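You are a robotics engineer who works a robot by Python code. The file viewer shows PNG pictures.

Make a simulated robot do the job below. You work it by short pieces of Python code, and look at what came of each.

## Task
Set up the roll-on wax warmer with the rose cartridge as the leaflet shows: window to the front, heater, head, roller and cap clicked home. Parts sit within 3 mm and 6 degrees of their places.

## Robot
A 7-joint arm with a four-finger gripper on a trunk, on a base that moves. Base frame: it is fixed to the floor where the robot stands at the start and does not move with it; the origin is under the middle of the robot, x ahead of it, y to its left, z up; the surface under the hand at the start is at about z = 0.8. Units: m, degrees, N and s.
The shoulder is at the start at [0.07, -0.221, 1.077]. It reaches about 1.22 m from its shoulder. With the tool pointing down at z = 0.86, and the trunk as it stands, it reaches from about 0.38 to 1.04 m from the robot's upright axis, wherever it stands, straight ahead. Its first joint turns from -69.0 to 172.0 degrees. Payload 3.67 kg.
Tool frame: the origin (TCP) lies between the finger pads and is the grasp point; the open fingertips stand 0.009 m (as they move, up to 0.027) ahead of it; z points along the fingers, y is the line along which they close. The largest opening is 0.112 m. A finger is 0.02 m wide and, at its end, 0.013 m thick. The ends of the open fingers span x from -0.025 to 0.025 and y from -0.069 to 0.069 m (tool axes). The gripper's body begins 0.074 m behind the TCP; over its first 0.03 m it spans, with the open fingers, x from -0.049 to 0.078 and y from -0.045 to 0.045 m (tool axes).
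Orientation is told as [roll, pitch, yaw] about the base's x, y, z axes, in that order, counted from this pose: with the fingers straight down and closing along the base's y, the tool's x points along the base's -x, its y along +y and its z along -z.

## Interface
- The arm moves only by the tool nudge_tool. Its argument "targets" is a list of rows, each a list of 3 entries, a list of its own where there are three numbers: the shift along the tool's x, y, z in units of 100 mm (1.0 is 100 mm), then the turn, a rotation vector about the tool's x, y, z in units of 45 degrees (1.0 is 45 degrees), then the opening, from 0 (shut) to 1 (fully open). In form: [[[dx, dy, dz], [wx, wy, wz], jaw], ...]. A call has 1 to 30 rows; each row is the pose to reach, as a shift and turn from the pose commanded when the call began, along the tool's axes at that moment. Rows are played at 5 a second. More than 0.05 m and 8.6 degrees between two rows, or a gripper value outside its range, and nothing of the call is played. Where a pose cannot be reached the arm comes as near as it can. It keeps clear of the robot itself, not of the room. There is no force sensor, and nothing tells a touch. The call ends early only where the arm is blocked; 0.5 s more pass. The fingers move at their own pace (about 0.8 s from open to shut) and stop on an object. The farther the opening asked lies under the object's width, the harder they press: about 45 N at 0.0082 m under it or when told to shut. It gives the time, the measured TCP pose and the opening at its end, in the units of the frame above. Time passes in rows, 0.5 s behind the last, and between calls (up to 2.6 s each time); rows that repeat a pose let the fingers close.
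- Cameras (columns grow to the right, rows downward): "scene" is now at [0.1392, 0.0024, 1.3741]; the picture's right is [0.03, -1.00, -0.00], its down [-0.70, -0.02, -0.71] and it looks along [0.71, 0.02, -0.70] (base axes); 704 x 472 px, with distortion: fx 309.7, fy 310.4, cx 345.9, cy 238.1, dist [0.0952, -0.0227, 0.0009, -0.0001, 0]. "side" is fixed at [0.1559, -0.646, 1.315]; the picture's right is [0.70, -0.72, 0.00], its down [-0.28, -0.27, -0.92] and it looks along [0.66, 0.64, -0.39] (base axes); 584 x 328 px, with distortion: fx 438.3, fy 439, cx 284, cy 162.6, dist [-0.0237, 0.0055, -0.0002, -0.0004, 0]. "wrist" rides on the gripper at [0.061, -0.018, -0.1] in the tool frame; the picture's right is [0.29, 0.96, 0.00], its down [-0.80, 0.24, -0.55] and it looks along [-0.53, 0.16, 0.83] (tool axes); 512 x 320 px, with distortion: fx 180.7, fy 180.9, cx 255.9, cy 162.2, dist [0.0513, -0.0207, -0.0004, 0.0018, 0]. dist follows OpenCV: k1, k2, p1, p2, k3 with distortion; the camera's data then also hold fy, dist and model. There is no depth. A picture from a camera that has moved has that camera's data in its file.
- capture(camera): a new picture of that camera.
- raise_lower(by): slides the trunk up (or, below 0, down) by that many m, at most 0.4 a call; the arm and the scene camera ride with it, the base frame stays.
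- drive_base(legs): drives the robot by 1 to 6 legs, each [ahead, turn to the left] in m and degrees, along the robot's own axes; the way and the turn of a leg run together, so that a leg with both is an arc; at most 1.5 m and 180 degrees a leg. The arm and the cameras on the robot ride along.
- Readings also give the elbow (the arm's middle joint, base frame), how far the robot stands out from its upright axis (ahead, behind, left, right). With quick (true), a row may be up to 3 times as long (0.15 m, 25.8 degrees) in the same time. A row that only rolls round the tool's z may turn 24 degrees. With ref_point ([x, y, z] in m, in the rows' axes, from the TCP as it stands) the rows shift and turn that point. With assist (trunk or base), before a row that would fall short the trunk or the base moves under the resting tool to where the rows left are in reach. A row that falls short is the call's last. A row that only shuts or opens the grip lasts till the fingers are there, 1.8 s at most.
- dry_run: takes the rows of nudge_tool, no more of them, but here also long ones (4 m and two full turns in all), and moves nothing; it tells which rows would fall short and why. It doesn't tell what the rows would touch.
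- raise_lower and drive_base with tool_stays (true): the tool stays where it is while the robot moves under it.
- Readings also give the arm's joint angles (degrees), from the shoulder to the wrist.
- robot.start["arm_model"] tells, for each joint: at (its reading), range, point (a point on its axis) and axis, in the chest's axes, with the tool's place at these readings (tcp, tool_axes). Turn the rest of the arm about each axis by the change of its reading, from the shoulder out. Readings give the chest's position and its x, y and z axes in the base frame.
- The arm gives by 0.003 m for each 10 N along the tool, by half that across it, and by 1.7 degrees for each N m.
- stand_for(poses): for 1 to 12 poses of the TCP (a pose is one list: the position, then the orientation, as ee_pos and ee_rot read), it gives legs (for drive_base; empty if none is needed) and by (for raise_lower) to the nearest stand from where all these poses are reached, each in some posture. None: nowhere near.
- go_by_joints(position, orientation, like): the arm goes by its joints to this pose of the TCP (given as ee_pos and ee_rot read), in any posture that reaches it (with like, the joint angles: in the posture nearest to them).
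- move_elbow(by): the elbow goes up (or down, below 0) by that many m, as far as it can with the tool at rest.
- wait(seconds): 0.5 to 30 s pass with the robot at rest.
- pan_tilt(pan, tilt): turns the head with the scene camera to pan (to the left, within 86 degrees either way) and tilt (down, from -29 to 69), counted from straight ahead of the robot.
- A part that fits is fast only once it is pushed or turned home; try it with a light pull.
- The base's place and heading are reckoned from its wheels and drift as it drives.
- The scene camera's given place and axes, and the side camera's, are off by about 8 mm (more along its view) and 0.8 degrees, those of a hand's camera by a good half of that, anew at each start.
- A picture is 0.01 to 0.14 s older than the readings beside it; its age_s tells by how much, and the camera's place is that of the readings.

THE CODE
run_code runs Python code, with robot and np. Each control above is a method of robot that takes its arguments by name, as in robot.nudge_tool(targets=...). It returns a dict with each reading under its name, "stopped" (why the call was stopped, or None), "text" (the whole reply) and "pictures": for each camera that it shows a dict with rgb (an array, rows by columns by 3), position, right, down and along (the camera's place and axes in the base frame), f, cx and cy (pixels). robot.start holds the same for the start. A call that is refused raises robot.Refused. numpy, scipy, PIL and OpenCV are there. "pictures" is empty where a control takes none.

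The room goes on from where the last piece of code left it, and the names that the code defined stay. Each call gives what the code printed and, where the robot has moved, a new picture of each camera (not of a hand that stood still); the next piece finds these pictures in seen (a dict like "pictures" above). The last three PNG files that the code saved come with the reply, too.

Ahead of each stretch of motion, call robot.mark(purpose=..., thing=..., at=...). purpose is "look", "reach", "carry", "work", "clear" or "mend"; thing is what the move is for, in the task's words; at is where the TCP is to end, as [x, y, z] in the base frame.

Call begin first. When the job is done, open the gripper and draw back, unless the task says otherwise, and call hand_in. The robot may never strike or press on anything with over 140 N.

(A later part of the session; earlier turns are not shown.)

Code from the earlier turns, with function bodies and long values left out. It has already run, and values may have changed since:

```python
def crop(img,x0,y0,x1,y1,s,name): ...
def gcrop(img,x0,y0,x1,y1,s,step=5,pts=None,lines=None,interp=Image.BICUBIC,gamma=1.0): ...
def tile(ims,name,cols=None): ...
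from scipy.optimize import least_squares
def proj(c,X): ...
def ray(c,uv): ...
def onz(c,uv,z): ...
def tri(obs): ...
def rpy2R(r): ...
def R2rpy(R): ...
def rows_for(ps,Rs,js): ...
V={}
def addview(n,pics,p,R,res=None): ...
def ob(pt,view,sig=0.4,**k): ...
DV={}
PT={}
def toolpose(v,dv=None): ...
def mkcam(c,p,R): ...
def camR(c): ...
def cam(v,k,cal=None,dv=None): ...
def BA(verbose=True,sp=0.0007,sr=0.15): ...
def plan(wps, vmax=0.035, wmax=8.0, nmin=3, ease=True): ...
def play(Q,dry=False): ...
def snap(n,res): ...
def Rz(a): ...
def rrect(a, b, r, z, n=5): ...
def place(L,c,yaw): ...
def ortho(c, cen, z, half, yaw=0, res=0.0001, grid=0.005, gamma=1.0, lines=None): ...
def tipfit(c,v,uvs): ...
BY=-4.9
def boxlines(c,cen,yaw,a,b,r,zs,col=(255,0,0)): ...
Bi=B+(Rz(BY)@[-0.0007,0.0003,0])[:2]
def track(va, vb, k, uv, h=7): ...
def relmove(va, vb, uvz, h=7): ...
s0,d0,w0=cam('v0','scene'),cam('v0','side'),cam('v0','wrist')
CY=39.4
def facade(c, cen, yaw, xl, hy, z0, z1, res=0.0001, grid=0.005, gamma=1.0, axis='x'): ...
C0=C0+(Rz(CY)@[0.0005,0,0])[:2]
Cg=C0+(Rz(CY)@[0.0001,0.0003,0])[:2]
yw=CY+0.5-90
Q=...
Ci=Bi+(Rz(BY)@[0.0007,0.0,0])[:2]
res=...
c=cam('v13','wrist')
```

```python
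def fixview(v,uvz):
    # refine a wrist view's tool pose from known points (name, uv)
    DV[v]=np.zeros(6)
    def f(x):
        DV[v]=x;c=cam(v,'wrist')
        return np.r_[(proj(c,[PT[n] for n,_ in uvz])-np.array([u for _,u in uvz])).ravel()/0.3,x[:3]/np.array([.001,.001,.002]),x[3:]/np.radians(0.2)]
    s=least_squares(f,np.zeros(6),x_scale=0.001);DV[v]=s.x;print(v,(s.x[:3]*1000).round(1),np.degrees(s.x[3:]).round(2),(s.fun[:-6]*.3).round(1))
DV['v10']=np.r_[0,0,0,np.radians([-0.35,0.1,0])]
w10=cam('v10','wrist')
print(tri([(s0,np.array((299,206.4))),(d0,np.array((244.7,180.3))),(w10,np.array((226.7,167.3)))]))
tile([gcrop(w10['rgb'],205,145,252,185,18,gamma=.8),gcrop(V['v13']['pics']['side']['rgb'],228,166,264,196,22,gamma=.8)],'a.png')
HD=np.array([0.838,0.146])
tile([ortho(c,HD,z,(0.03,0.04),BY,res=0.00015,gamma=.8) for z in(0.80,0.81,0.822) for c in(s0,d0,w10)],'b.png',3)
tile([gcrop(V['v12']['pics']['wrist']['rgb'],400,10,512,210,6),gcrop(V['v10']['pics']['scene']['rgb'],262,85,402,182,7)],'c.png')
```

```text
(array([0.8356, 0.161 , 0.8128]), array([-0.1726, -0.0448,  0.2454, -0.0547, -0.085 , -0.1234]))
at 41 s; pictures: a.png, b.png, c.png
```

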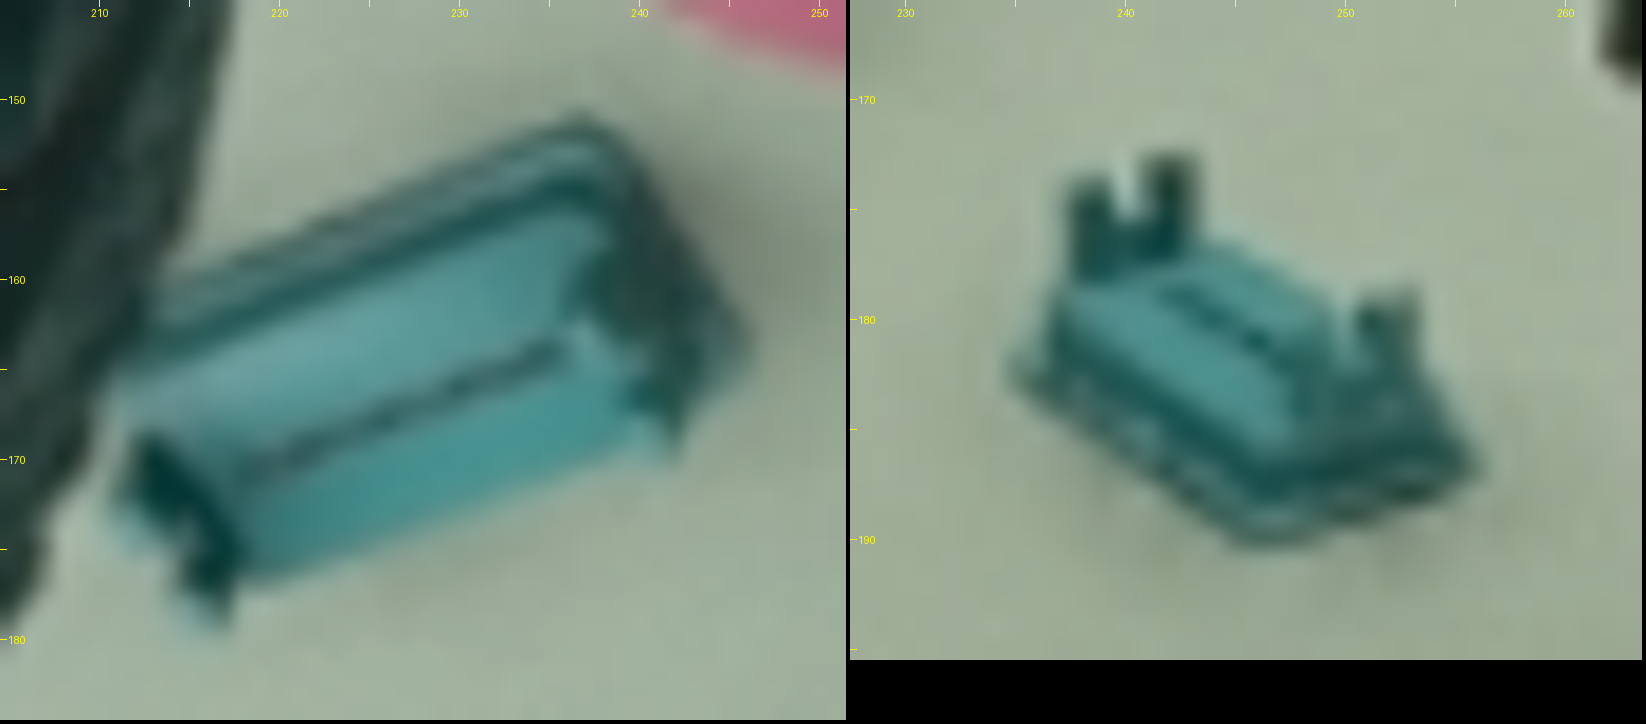

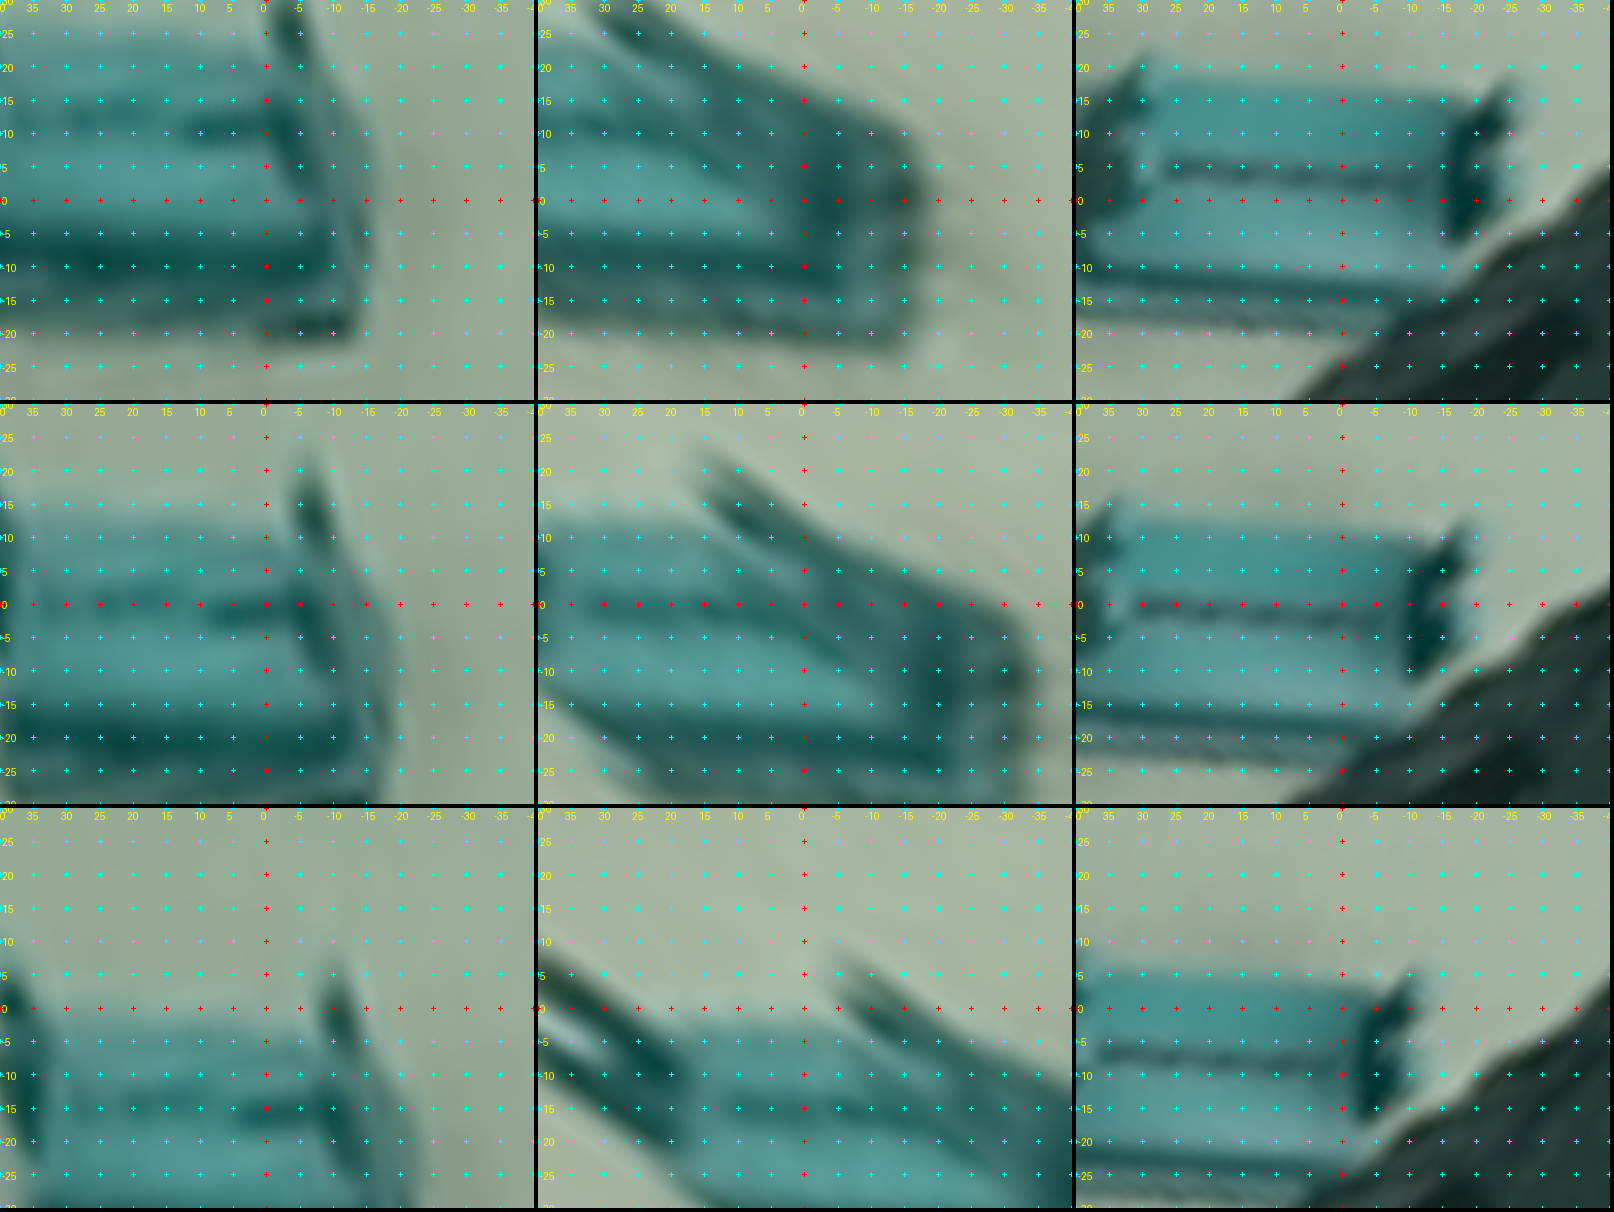

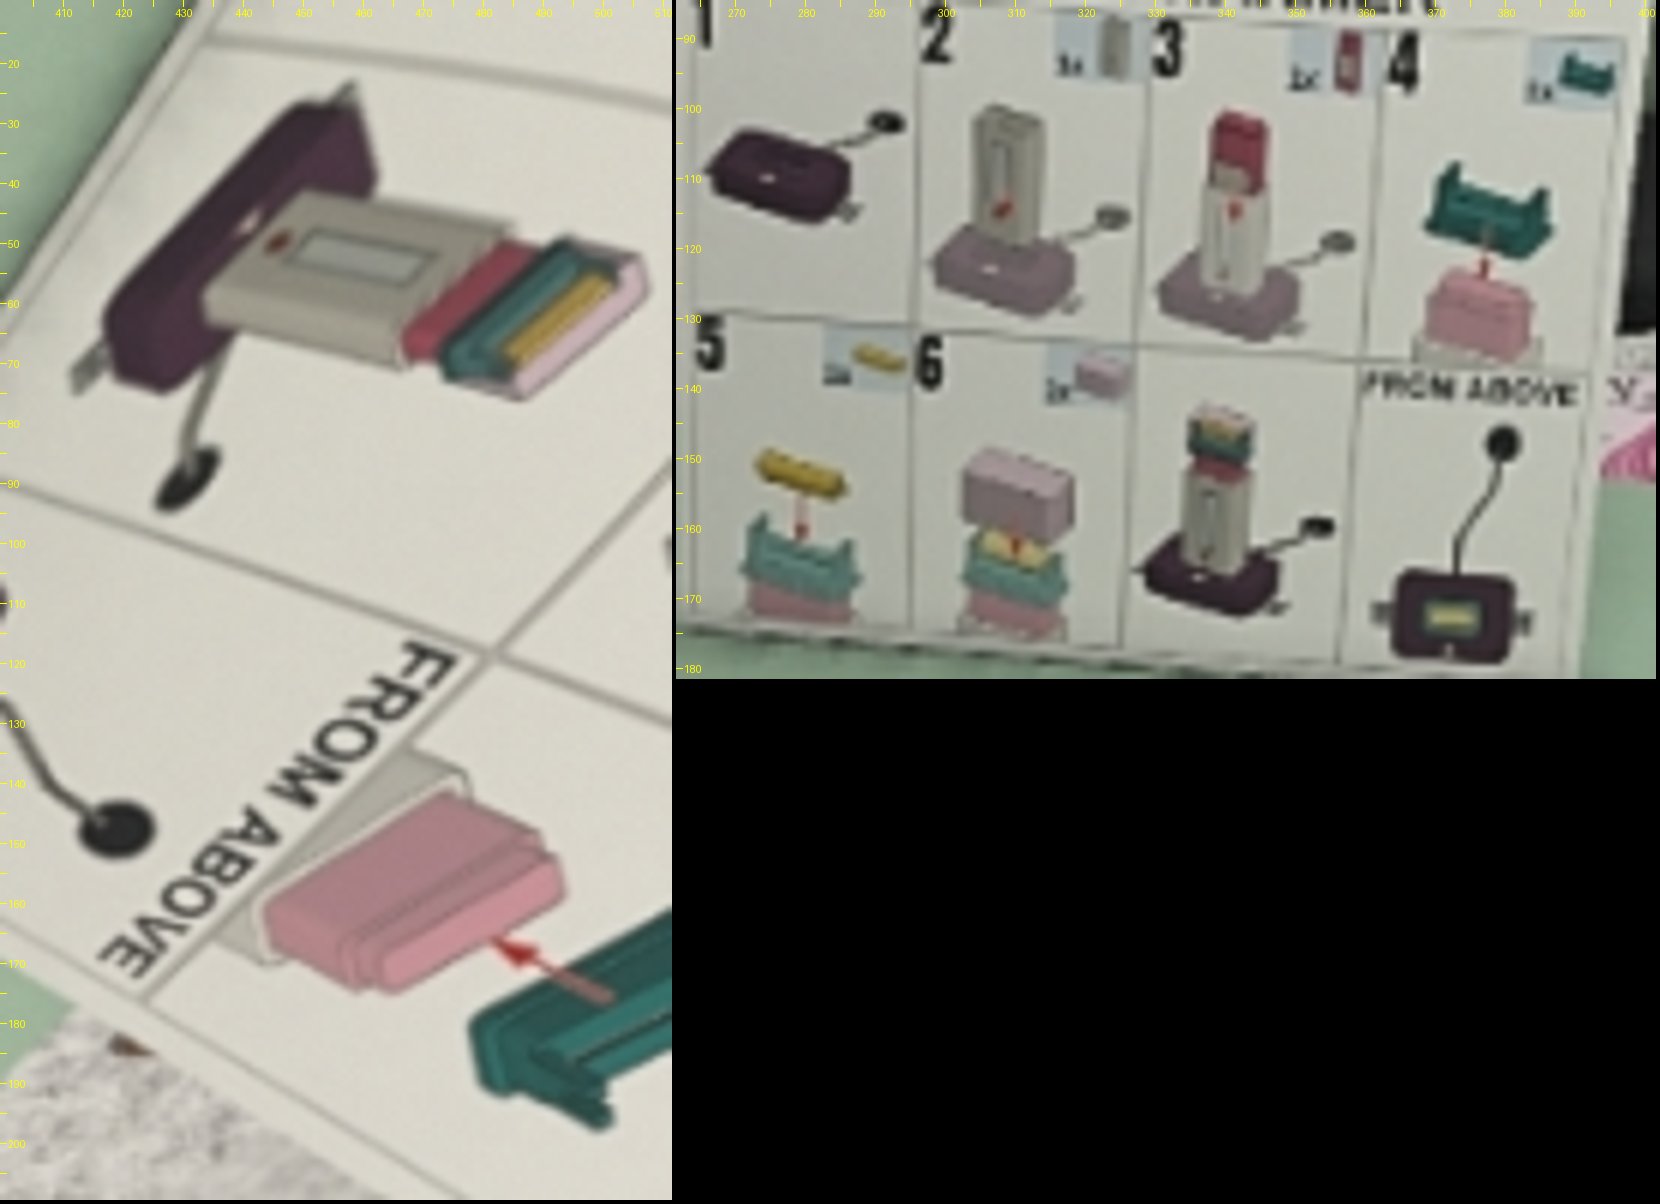

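```python
HD=np.array([0.8356,0.160]);DY=-8.4
robot.mark(purpose='clear',thing='rose cartridge',at=[Ci[0],Ci[1],1.0])
res=play(np.array([np.r_[Ci,0.957,0,0,-94.9,0.25],np.r_[Ci,0.958,0,0,-94.9,0.46]]))
robot.mark(purpose='reach',thing='head',at=[HD[0],HD[1],0.862])
Q=plan([([Ci[0],Ci[1]+0.004,0.995],[0,0,-94.9],0.46),([0.785,0.05,1.0],[0,0,-96],0.48),([HD[0]-0.004,HD[1]-0.012,0.92],[0,0,DY-90],0.5),([HD[0],HD[1],0.862],[0,0,DY-90],0.5)],vmax=0.03)
res=play(Q);snap('v14',res)
c=cam('v14','wrist');tile([gcrop(c['rgb'],215,60,315,175,8,gamma=.8),ortho(c,HD,0.811,(0.03,0.045),DY,gamma=.8)],'a.png')
tile([gcrop(V['v14']['pics']['scene']['rgb'],345,160,405,245,10),gcrop(V['v14']['pics']['side']['rgb'],250,135,310,230,9)],'b.png')
```

```text
n 2 stopped None cmd [ 0.7597 -0.0414  0.958 ] [  0.    0.  -94.9] got [0.759, -0.0408, 0.9587] [0.1, -0.2, -95.0] d(mm) [-0.7  0.6  0.7] w 0.0515 chest [-0.0003, -0.0006, 1.0766]
n 14 stopped None cmd [0.8356 0.16   0.862 ] [  0.    0.  -98.4] got [0.8353, 0.1602, 0.8622] [-0.3, 0.0, -98.3] d(mm) [-0.3  0.2  0.2] w 0.056 chest [-0.0003, -0.0003, 1.0766]
tcp from wrist cam [0.836  0.1624 0.8621] [ -0.3873   0.0355 -98.342 ] scene at [0.1393 0.0028 1.3737]
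at 46 s; pictures: scene, wrist, side, a.png, b.png
```

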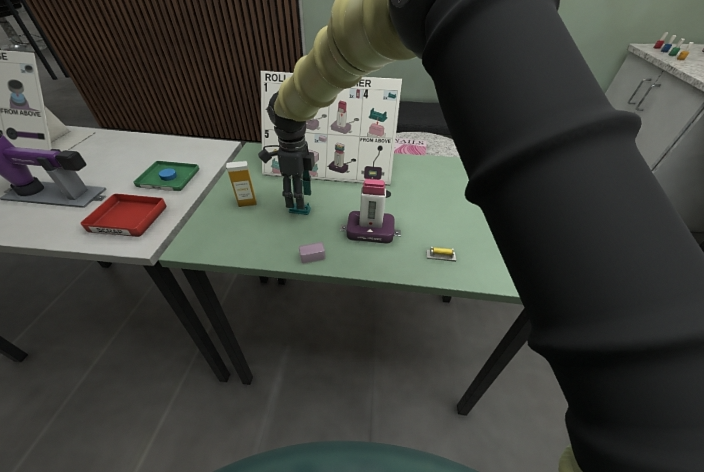

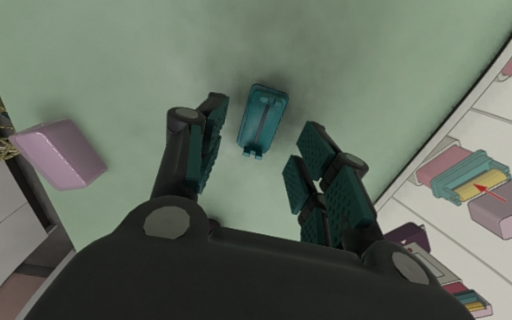

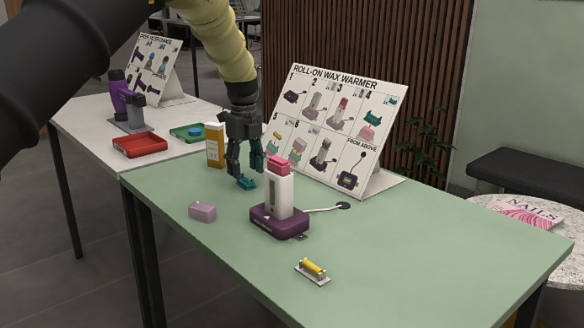

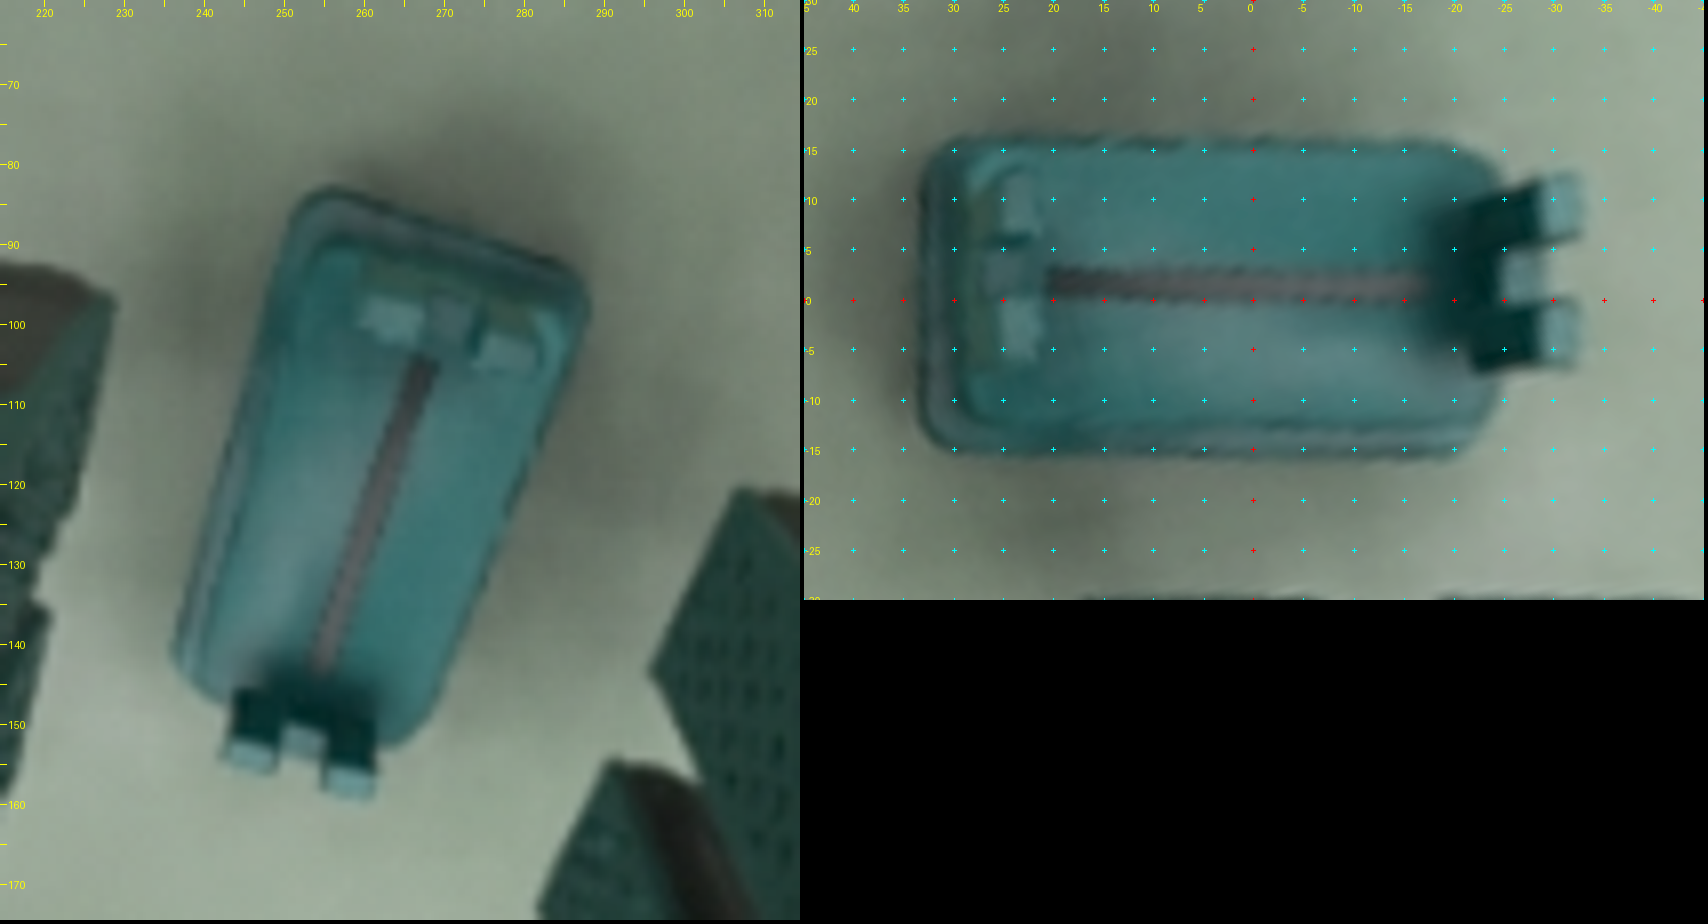

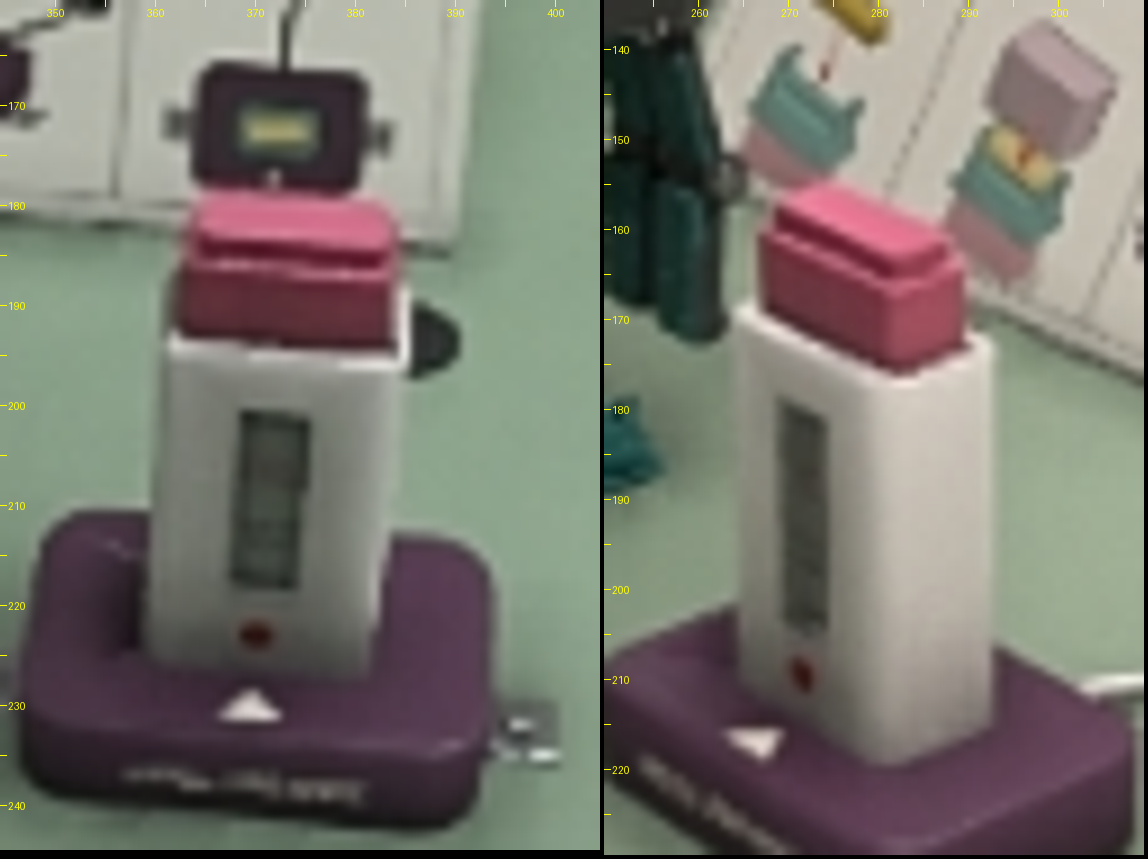

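```python
Dg=HD+(Rz(DY)@[0.0016,0.0016,0])[:2];yw=DY-0.8-90
robot.mark(purpose='reach',thing='head',at=[Dg[0],Dg[1],0.8305])
Q=plan([([Dg[0],Dg[1],0.8305],[0,0,yw],0.39)],vmax=0.012)
Q=np.vstack([Q,Q[-1],np.r_[Q[-1,:6],0.0],np.r_[Q[-1,:6],0.0]])
res=play(Q);snap('v15',res)
c=cam('v15','wrist');tile([gcrop(c['rgb'],210,70,330,200,6,gamma=.7),ortho(c,Dg,0.811,(0.03,0.045),yw+90,gamma=.7)],'a.png')
tile([gcrop(V['v15']['pics']['scene']['rgb'],275,175,325,225,14,gamma=.7),gcrop(V['v15']['pics']['side']['rgb'],220,150,270,200,14,gamma=.7)],'b.png')
s,d=cam('v14','scene'),cam('v14','side')
tile([ortho(c,Ci,z,(0.025,0.04),BY,res=0.00012) for z in(0.9565,0.9495) for c in(s,d)],'c.png',2)
```

```text
n 7 stopped None cmd [0.8374 0.1613 0.8305] [  0.    0.  -99.2] got [0.8372, 0.1625, 0.8319] [0.2, 0.1, -99.4] d(mm) [-0.2  1.2  1.4] w 0.0276 chest [-0.0006, -0.0004, 1.0766]
tcp from wrist cam [0.8373 0.1638 0.8307] [  0.0324   0.069  -99.4207] scene at [0.1389 0.0026 1.3737]
at 47 s; pictures: scene, wrist, side, a.png, b.png, c.png
```

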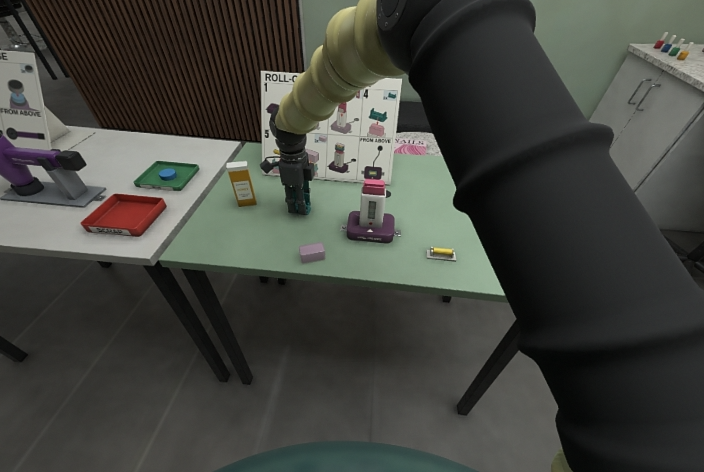

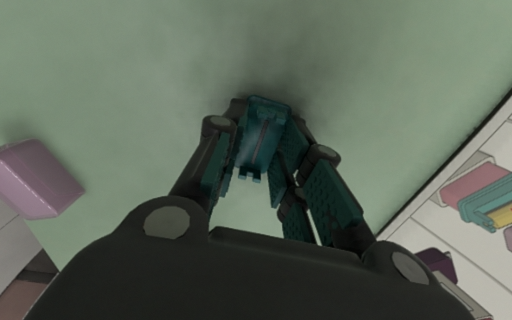

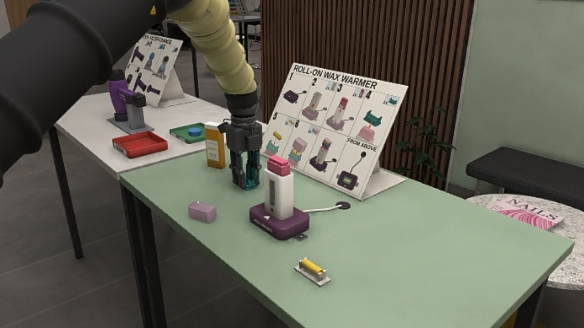

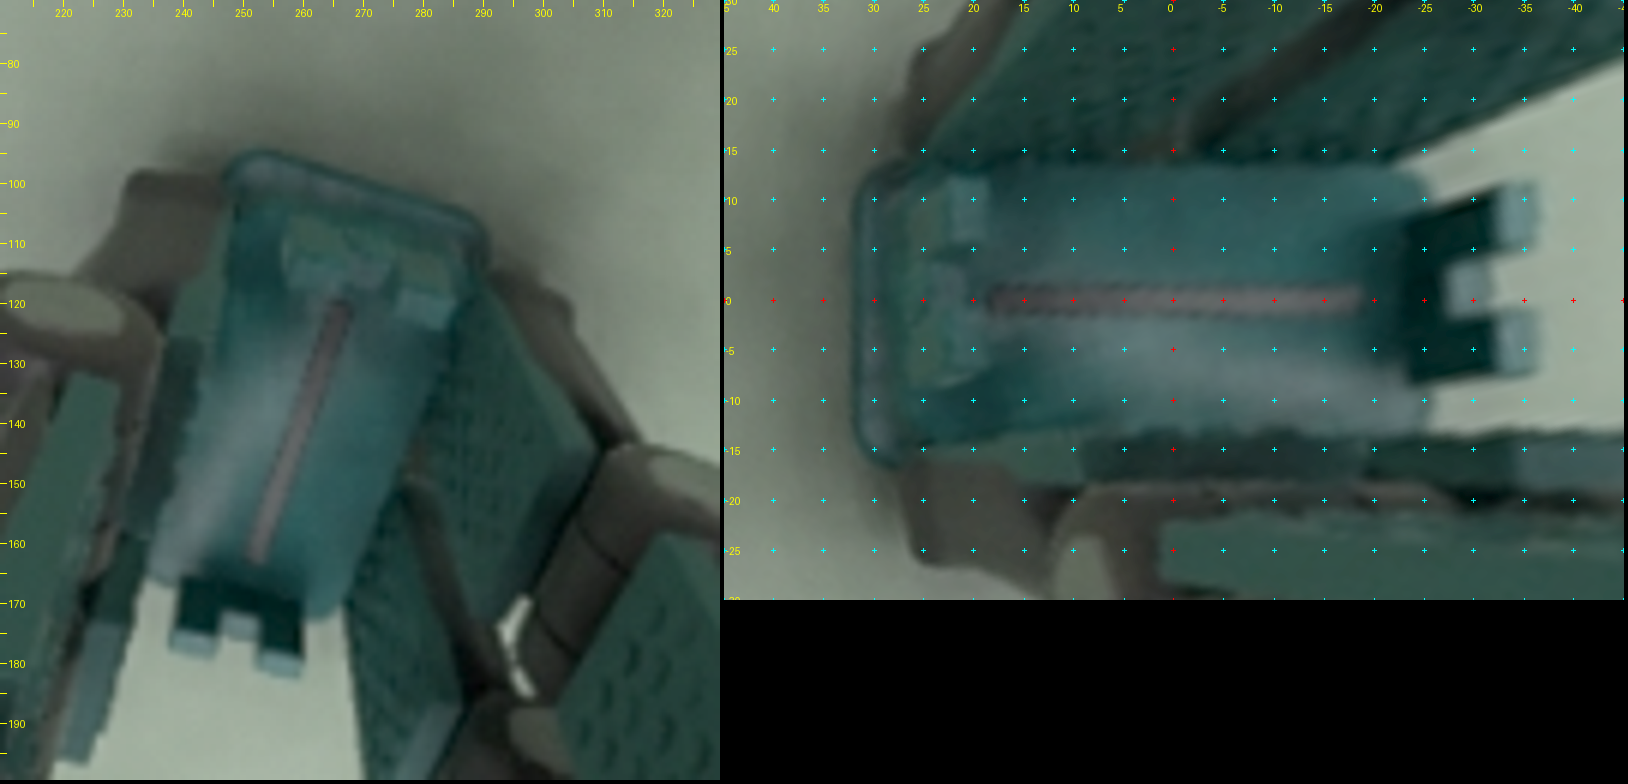

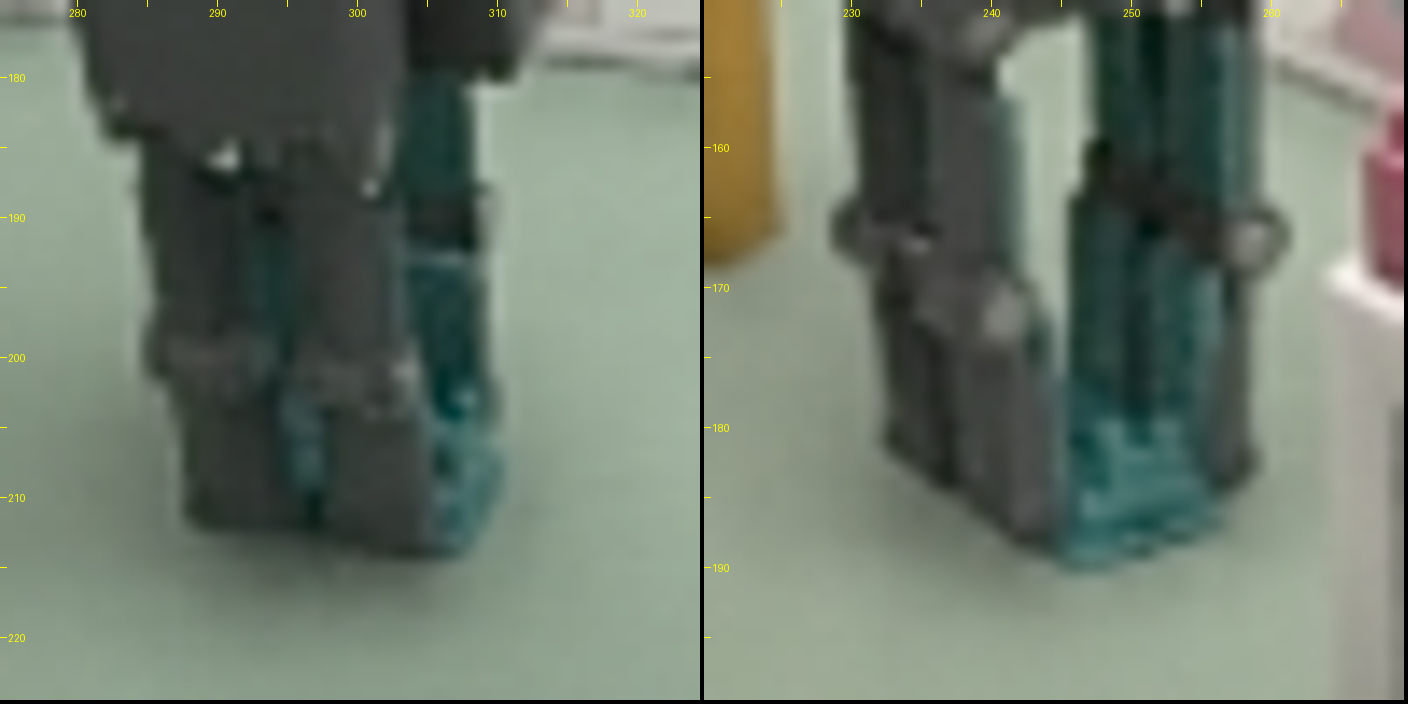

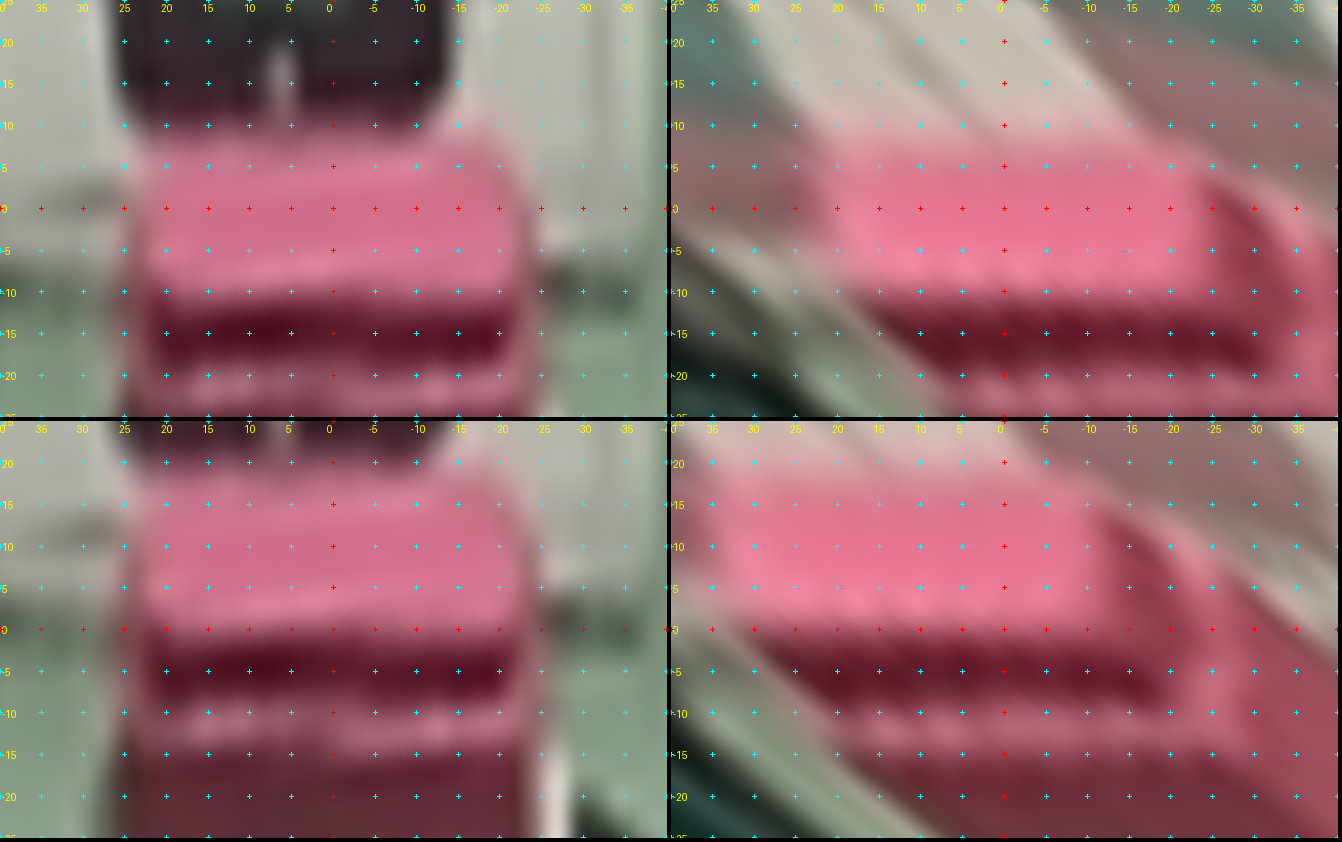

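```python
Ni=Ci+(Rz(BY)@[-0.0003,0.0003,0])[:2]
robot.mark(purpose='carry',thing='head',at=[Ni[0],Ni[1],0.998])
Q=plan([([Dg[0]-0.001,Dg[1]-0.003,0.87],[0,0,yw],0),([0.80,0.08,0.985],[0,0,-97],0),([Ni[0]+0.006,Ni[1]+0.02,1.018],[0,0,-95],0),([Ni[0],Ni[1],0.998],[0,0,-94.9],0)],vmax=0.027)
res=play(Q);snap('v16',res)
c=cam('v16','wrist');tile([gcrop(c['rgb'],210,50,330,200,5,gamma=.7),ortho(c,Ni,0.9275,(0.03,0.045),BY,gamma=.7)],'a.png')
tile([gcrop(V['v16']['pics']['scene']['rgb'],350,150,400,205,14,gamma=.8),gcrop(V['v16']['pics']['side']['rgb'],255,125,305,185,13,gamma=.8)],'b.png')
```

```text
n 14 stopped None cmd [ 0.7594 -0.0411  0.998 ] [  0.    0.  -94.9] got [0.76, -0.0402, 0.9979] [0.1, -0.1, -94.9] d(mm) [ 0.6  0.9 -0.1] w 0.0276 chest [-0.0005, -0.0003, 1.0774]
tcp from wrist cam [ 0.7601 -0.0394  0.9984] [  0.1255  -0.061  -94.906 ] scene at [0.1391 0.0027 1.3745]
at 51 s; pictures: scene, wrist, side, a.png, b.png
```

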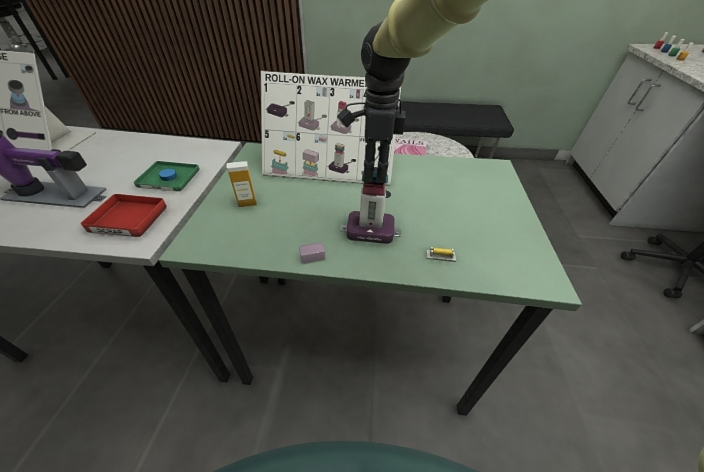

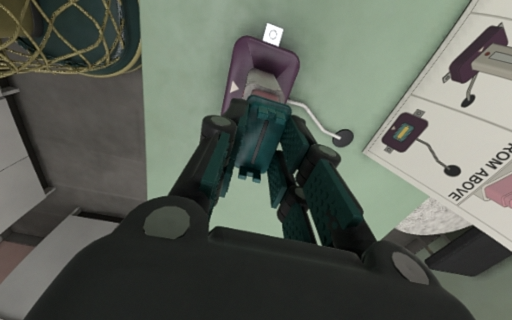

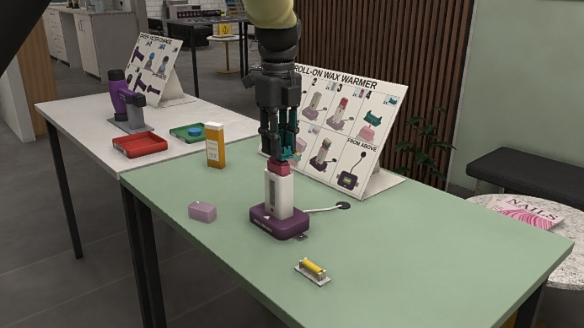

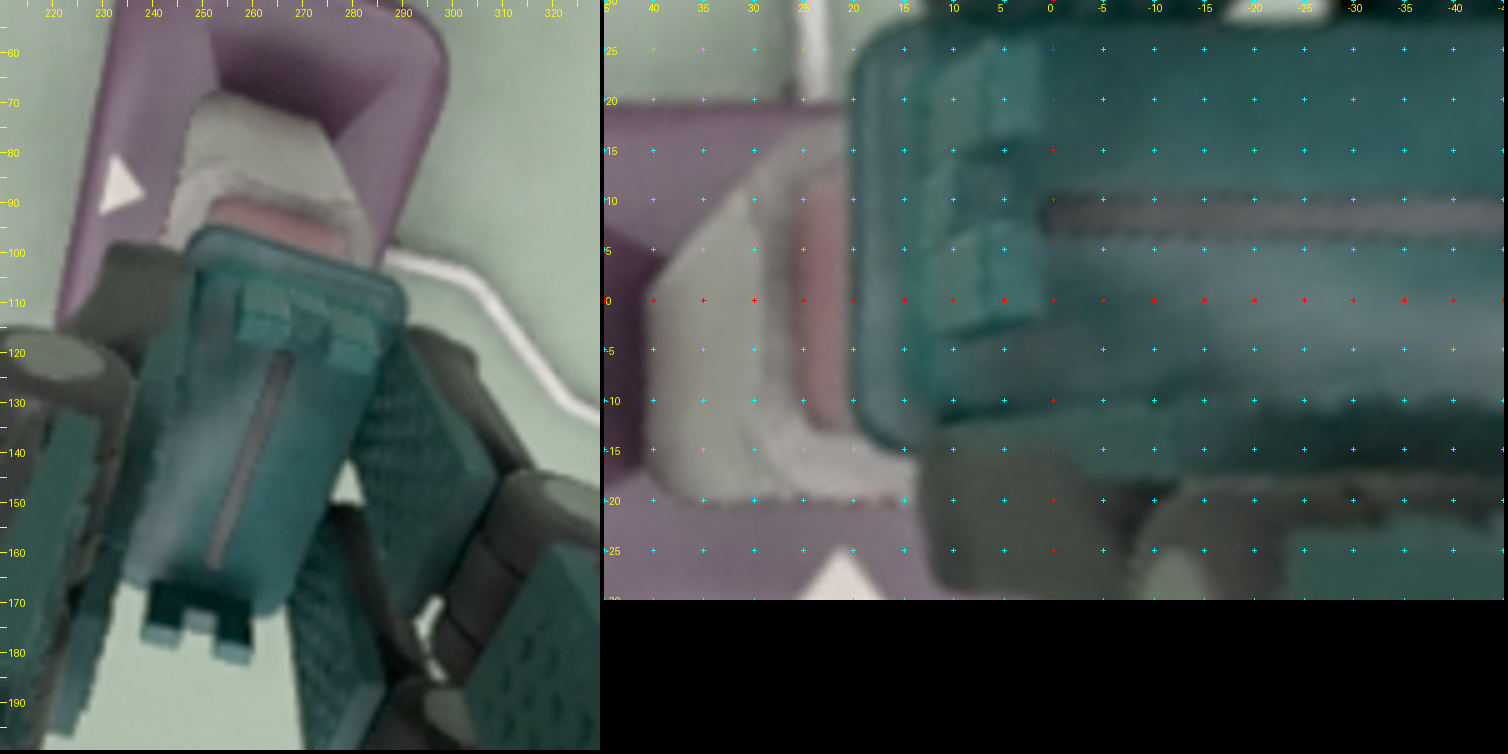

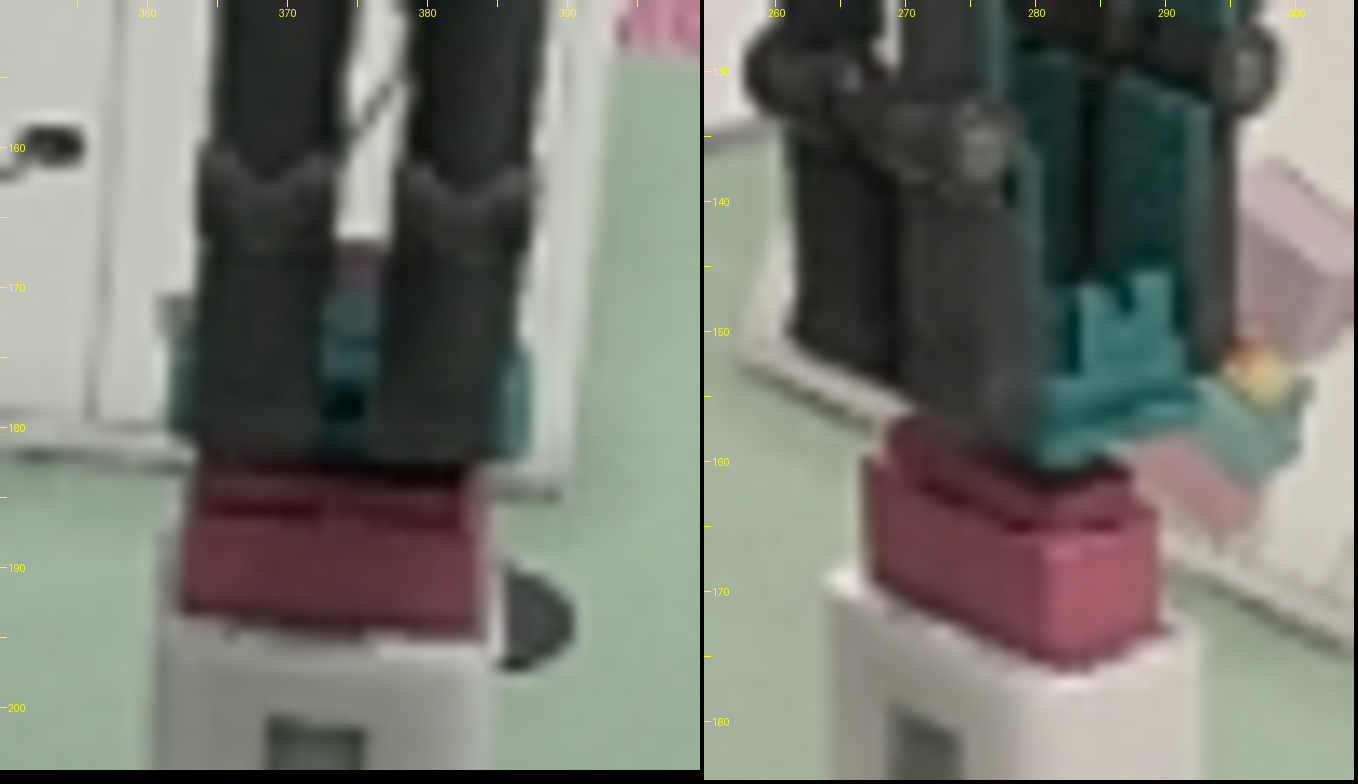

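```python
def ov(v,k,win,s,specs,gamma=.8):
    c=cam(v,k);L=[]
    for (cen,yaw,a,b,r,zs,col) in specs: L+=boxlines(c,cen,yaw,a,b,r,zs,col)
    return gcrop(c['rgb'],*win,s,lines=L,gamma=gamma)
sp=[(Ni,BY,.017,.030,.006,[0.9659],(255,255,0)),(Ni,BY,.0121,.0247,.003,[0.9275,0.9485],(0,255,255)),(Ni,BY,.01875,.0297,.006,[0.9275],(255,0,0))]
tile([ov('v16','scene',(355,170,393,202),22,sp),ov('v16','side',(258,145,298,182),20,sp)],'a.png')
sp2=[(Ni,BY,.017,.030,.006,[0.9659,0.9689],(255,255,0)),(Ni,BY,.0121,.0247,.003,[0.9275],(0,255,255)),(Ni,BY,.01875,.0297,.006,[0.9275,0.8295],(255,0,0))]
tile([ov('v16','wrist',(232,60,298,120),16,sp2,.7)],'b.png')
```

```text
at 51 s; pictures: a.png, b.png
```

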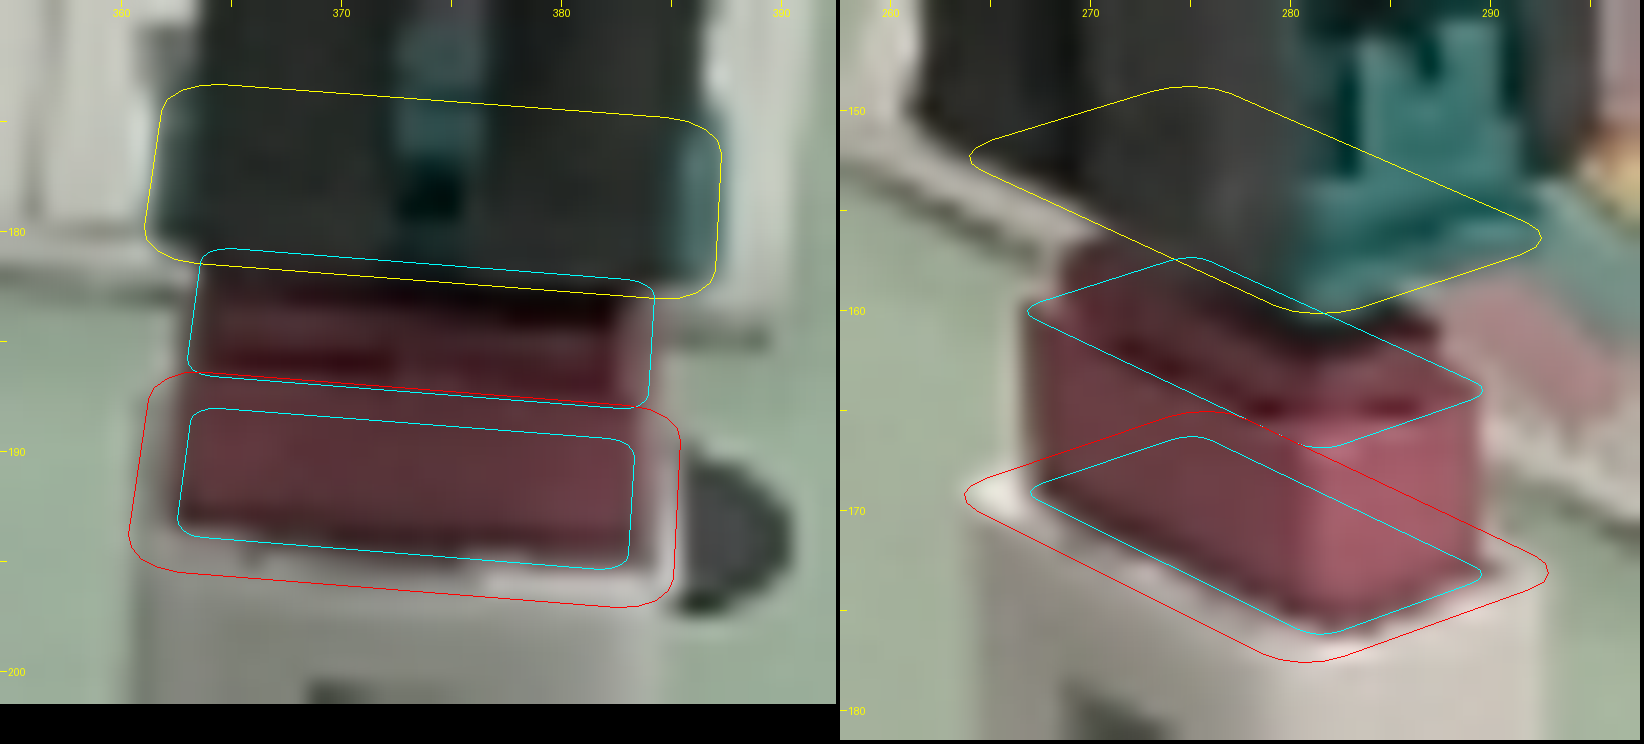

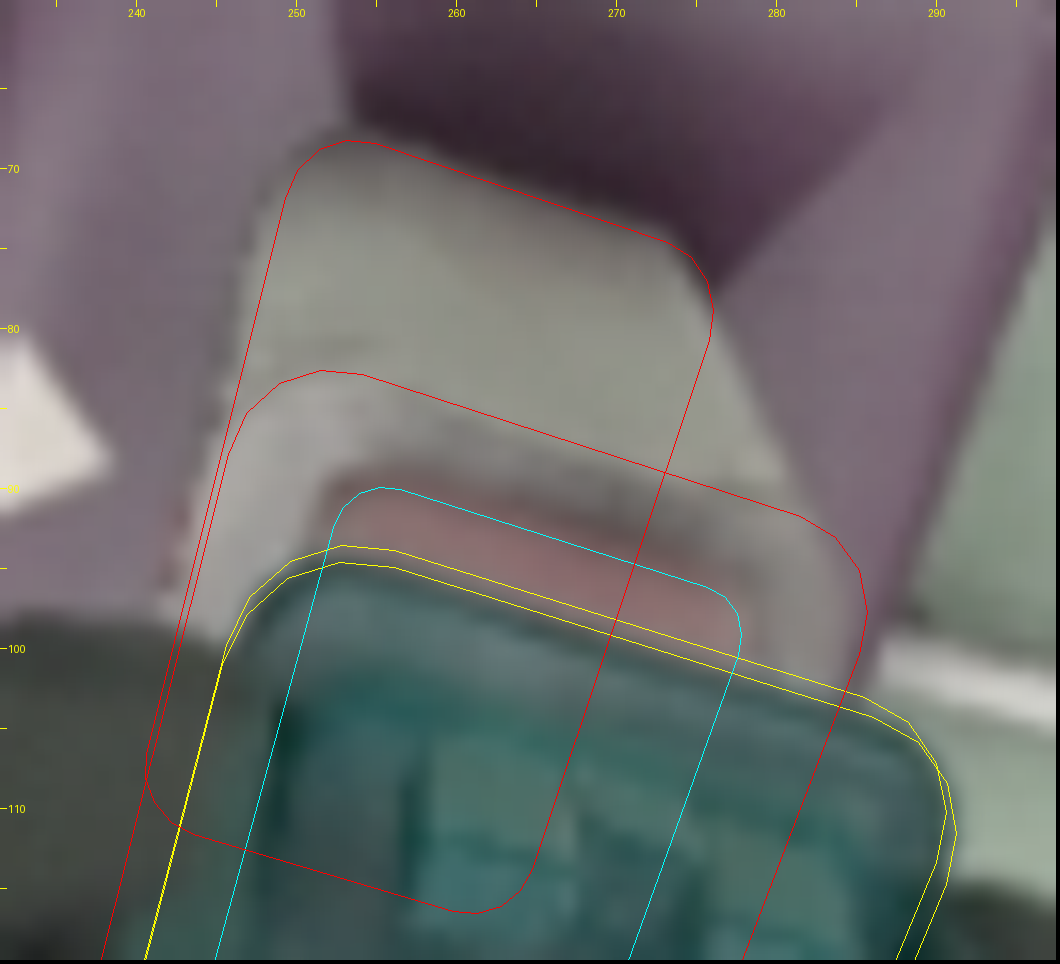

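```python
Ni=Ni+(Rz(BY)@[-0.0007,0.0004,0])[:2]
robot.mark(purpose='carry',thing='head',at=[Ni[0],Ni[1],0.983])
res=play(np.array([np.r_[Ni,z,0,0,-94.9,0] for z in(0.995,0.991,0.987,0.983)]))
if abs(res['ee_pos'][2]-0.983)<0.0022 and res['width']>0.02:
    robot.mark(purpose='work',thing='head',at=[Ni[0],Ni[1],0.981])
    res=play(np.array([np.r_[Ni,z,0,0,-94.9,0] for z in(0.980,0.976,0.973,0.970)]))
snap('v17',res)
V['v17']['p']=np.r_[Ni,res['ee_pos'][2]]
c=cam('v17','wrist');tile([gcrop(c['rgb'],210,50,330,200,5,gamma=.7),ortho(c,Ni,res['ee_pos'][2]-0.0195,(0.03,0.045),BY,gamma=.7)],'a.png')
tile([gcrop(V['v17']['pics']['scene']['rgb'],350,150,400,205,14,gamma=.8),gcrop(V['v17']['pics']['side']['rgb'],255,125,305,185,13,gamma=.8)],'b.png')
```

```text
n 4 stopped None cmd [ 0.7588 -0.0406  0.983 ] [  0.    0.  -94.9] got [0.7585, -0.0394, 0.9863] [0.1, -0.2, -94.9] d(mm) [-0.3  1.2  3.3] w 0.0276 chest [-0.0009, -0.0002, 1.078]
tcp from wrist cam [ 0.7585 -0.0389  0.9865] [  0.2028  -0.1485 -94.8355] scene at [0.1387 0.0024 1.3747]
at 52 s; pictures: scene, wrist, side, a.png, b.png
```

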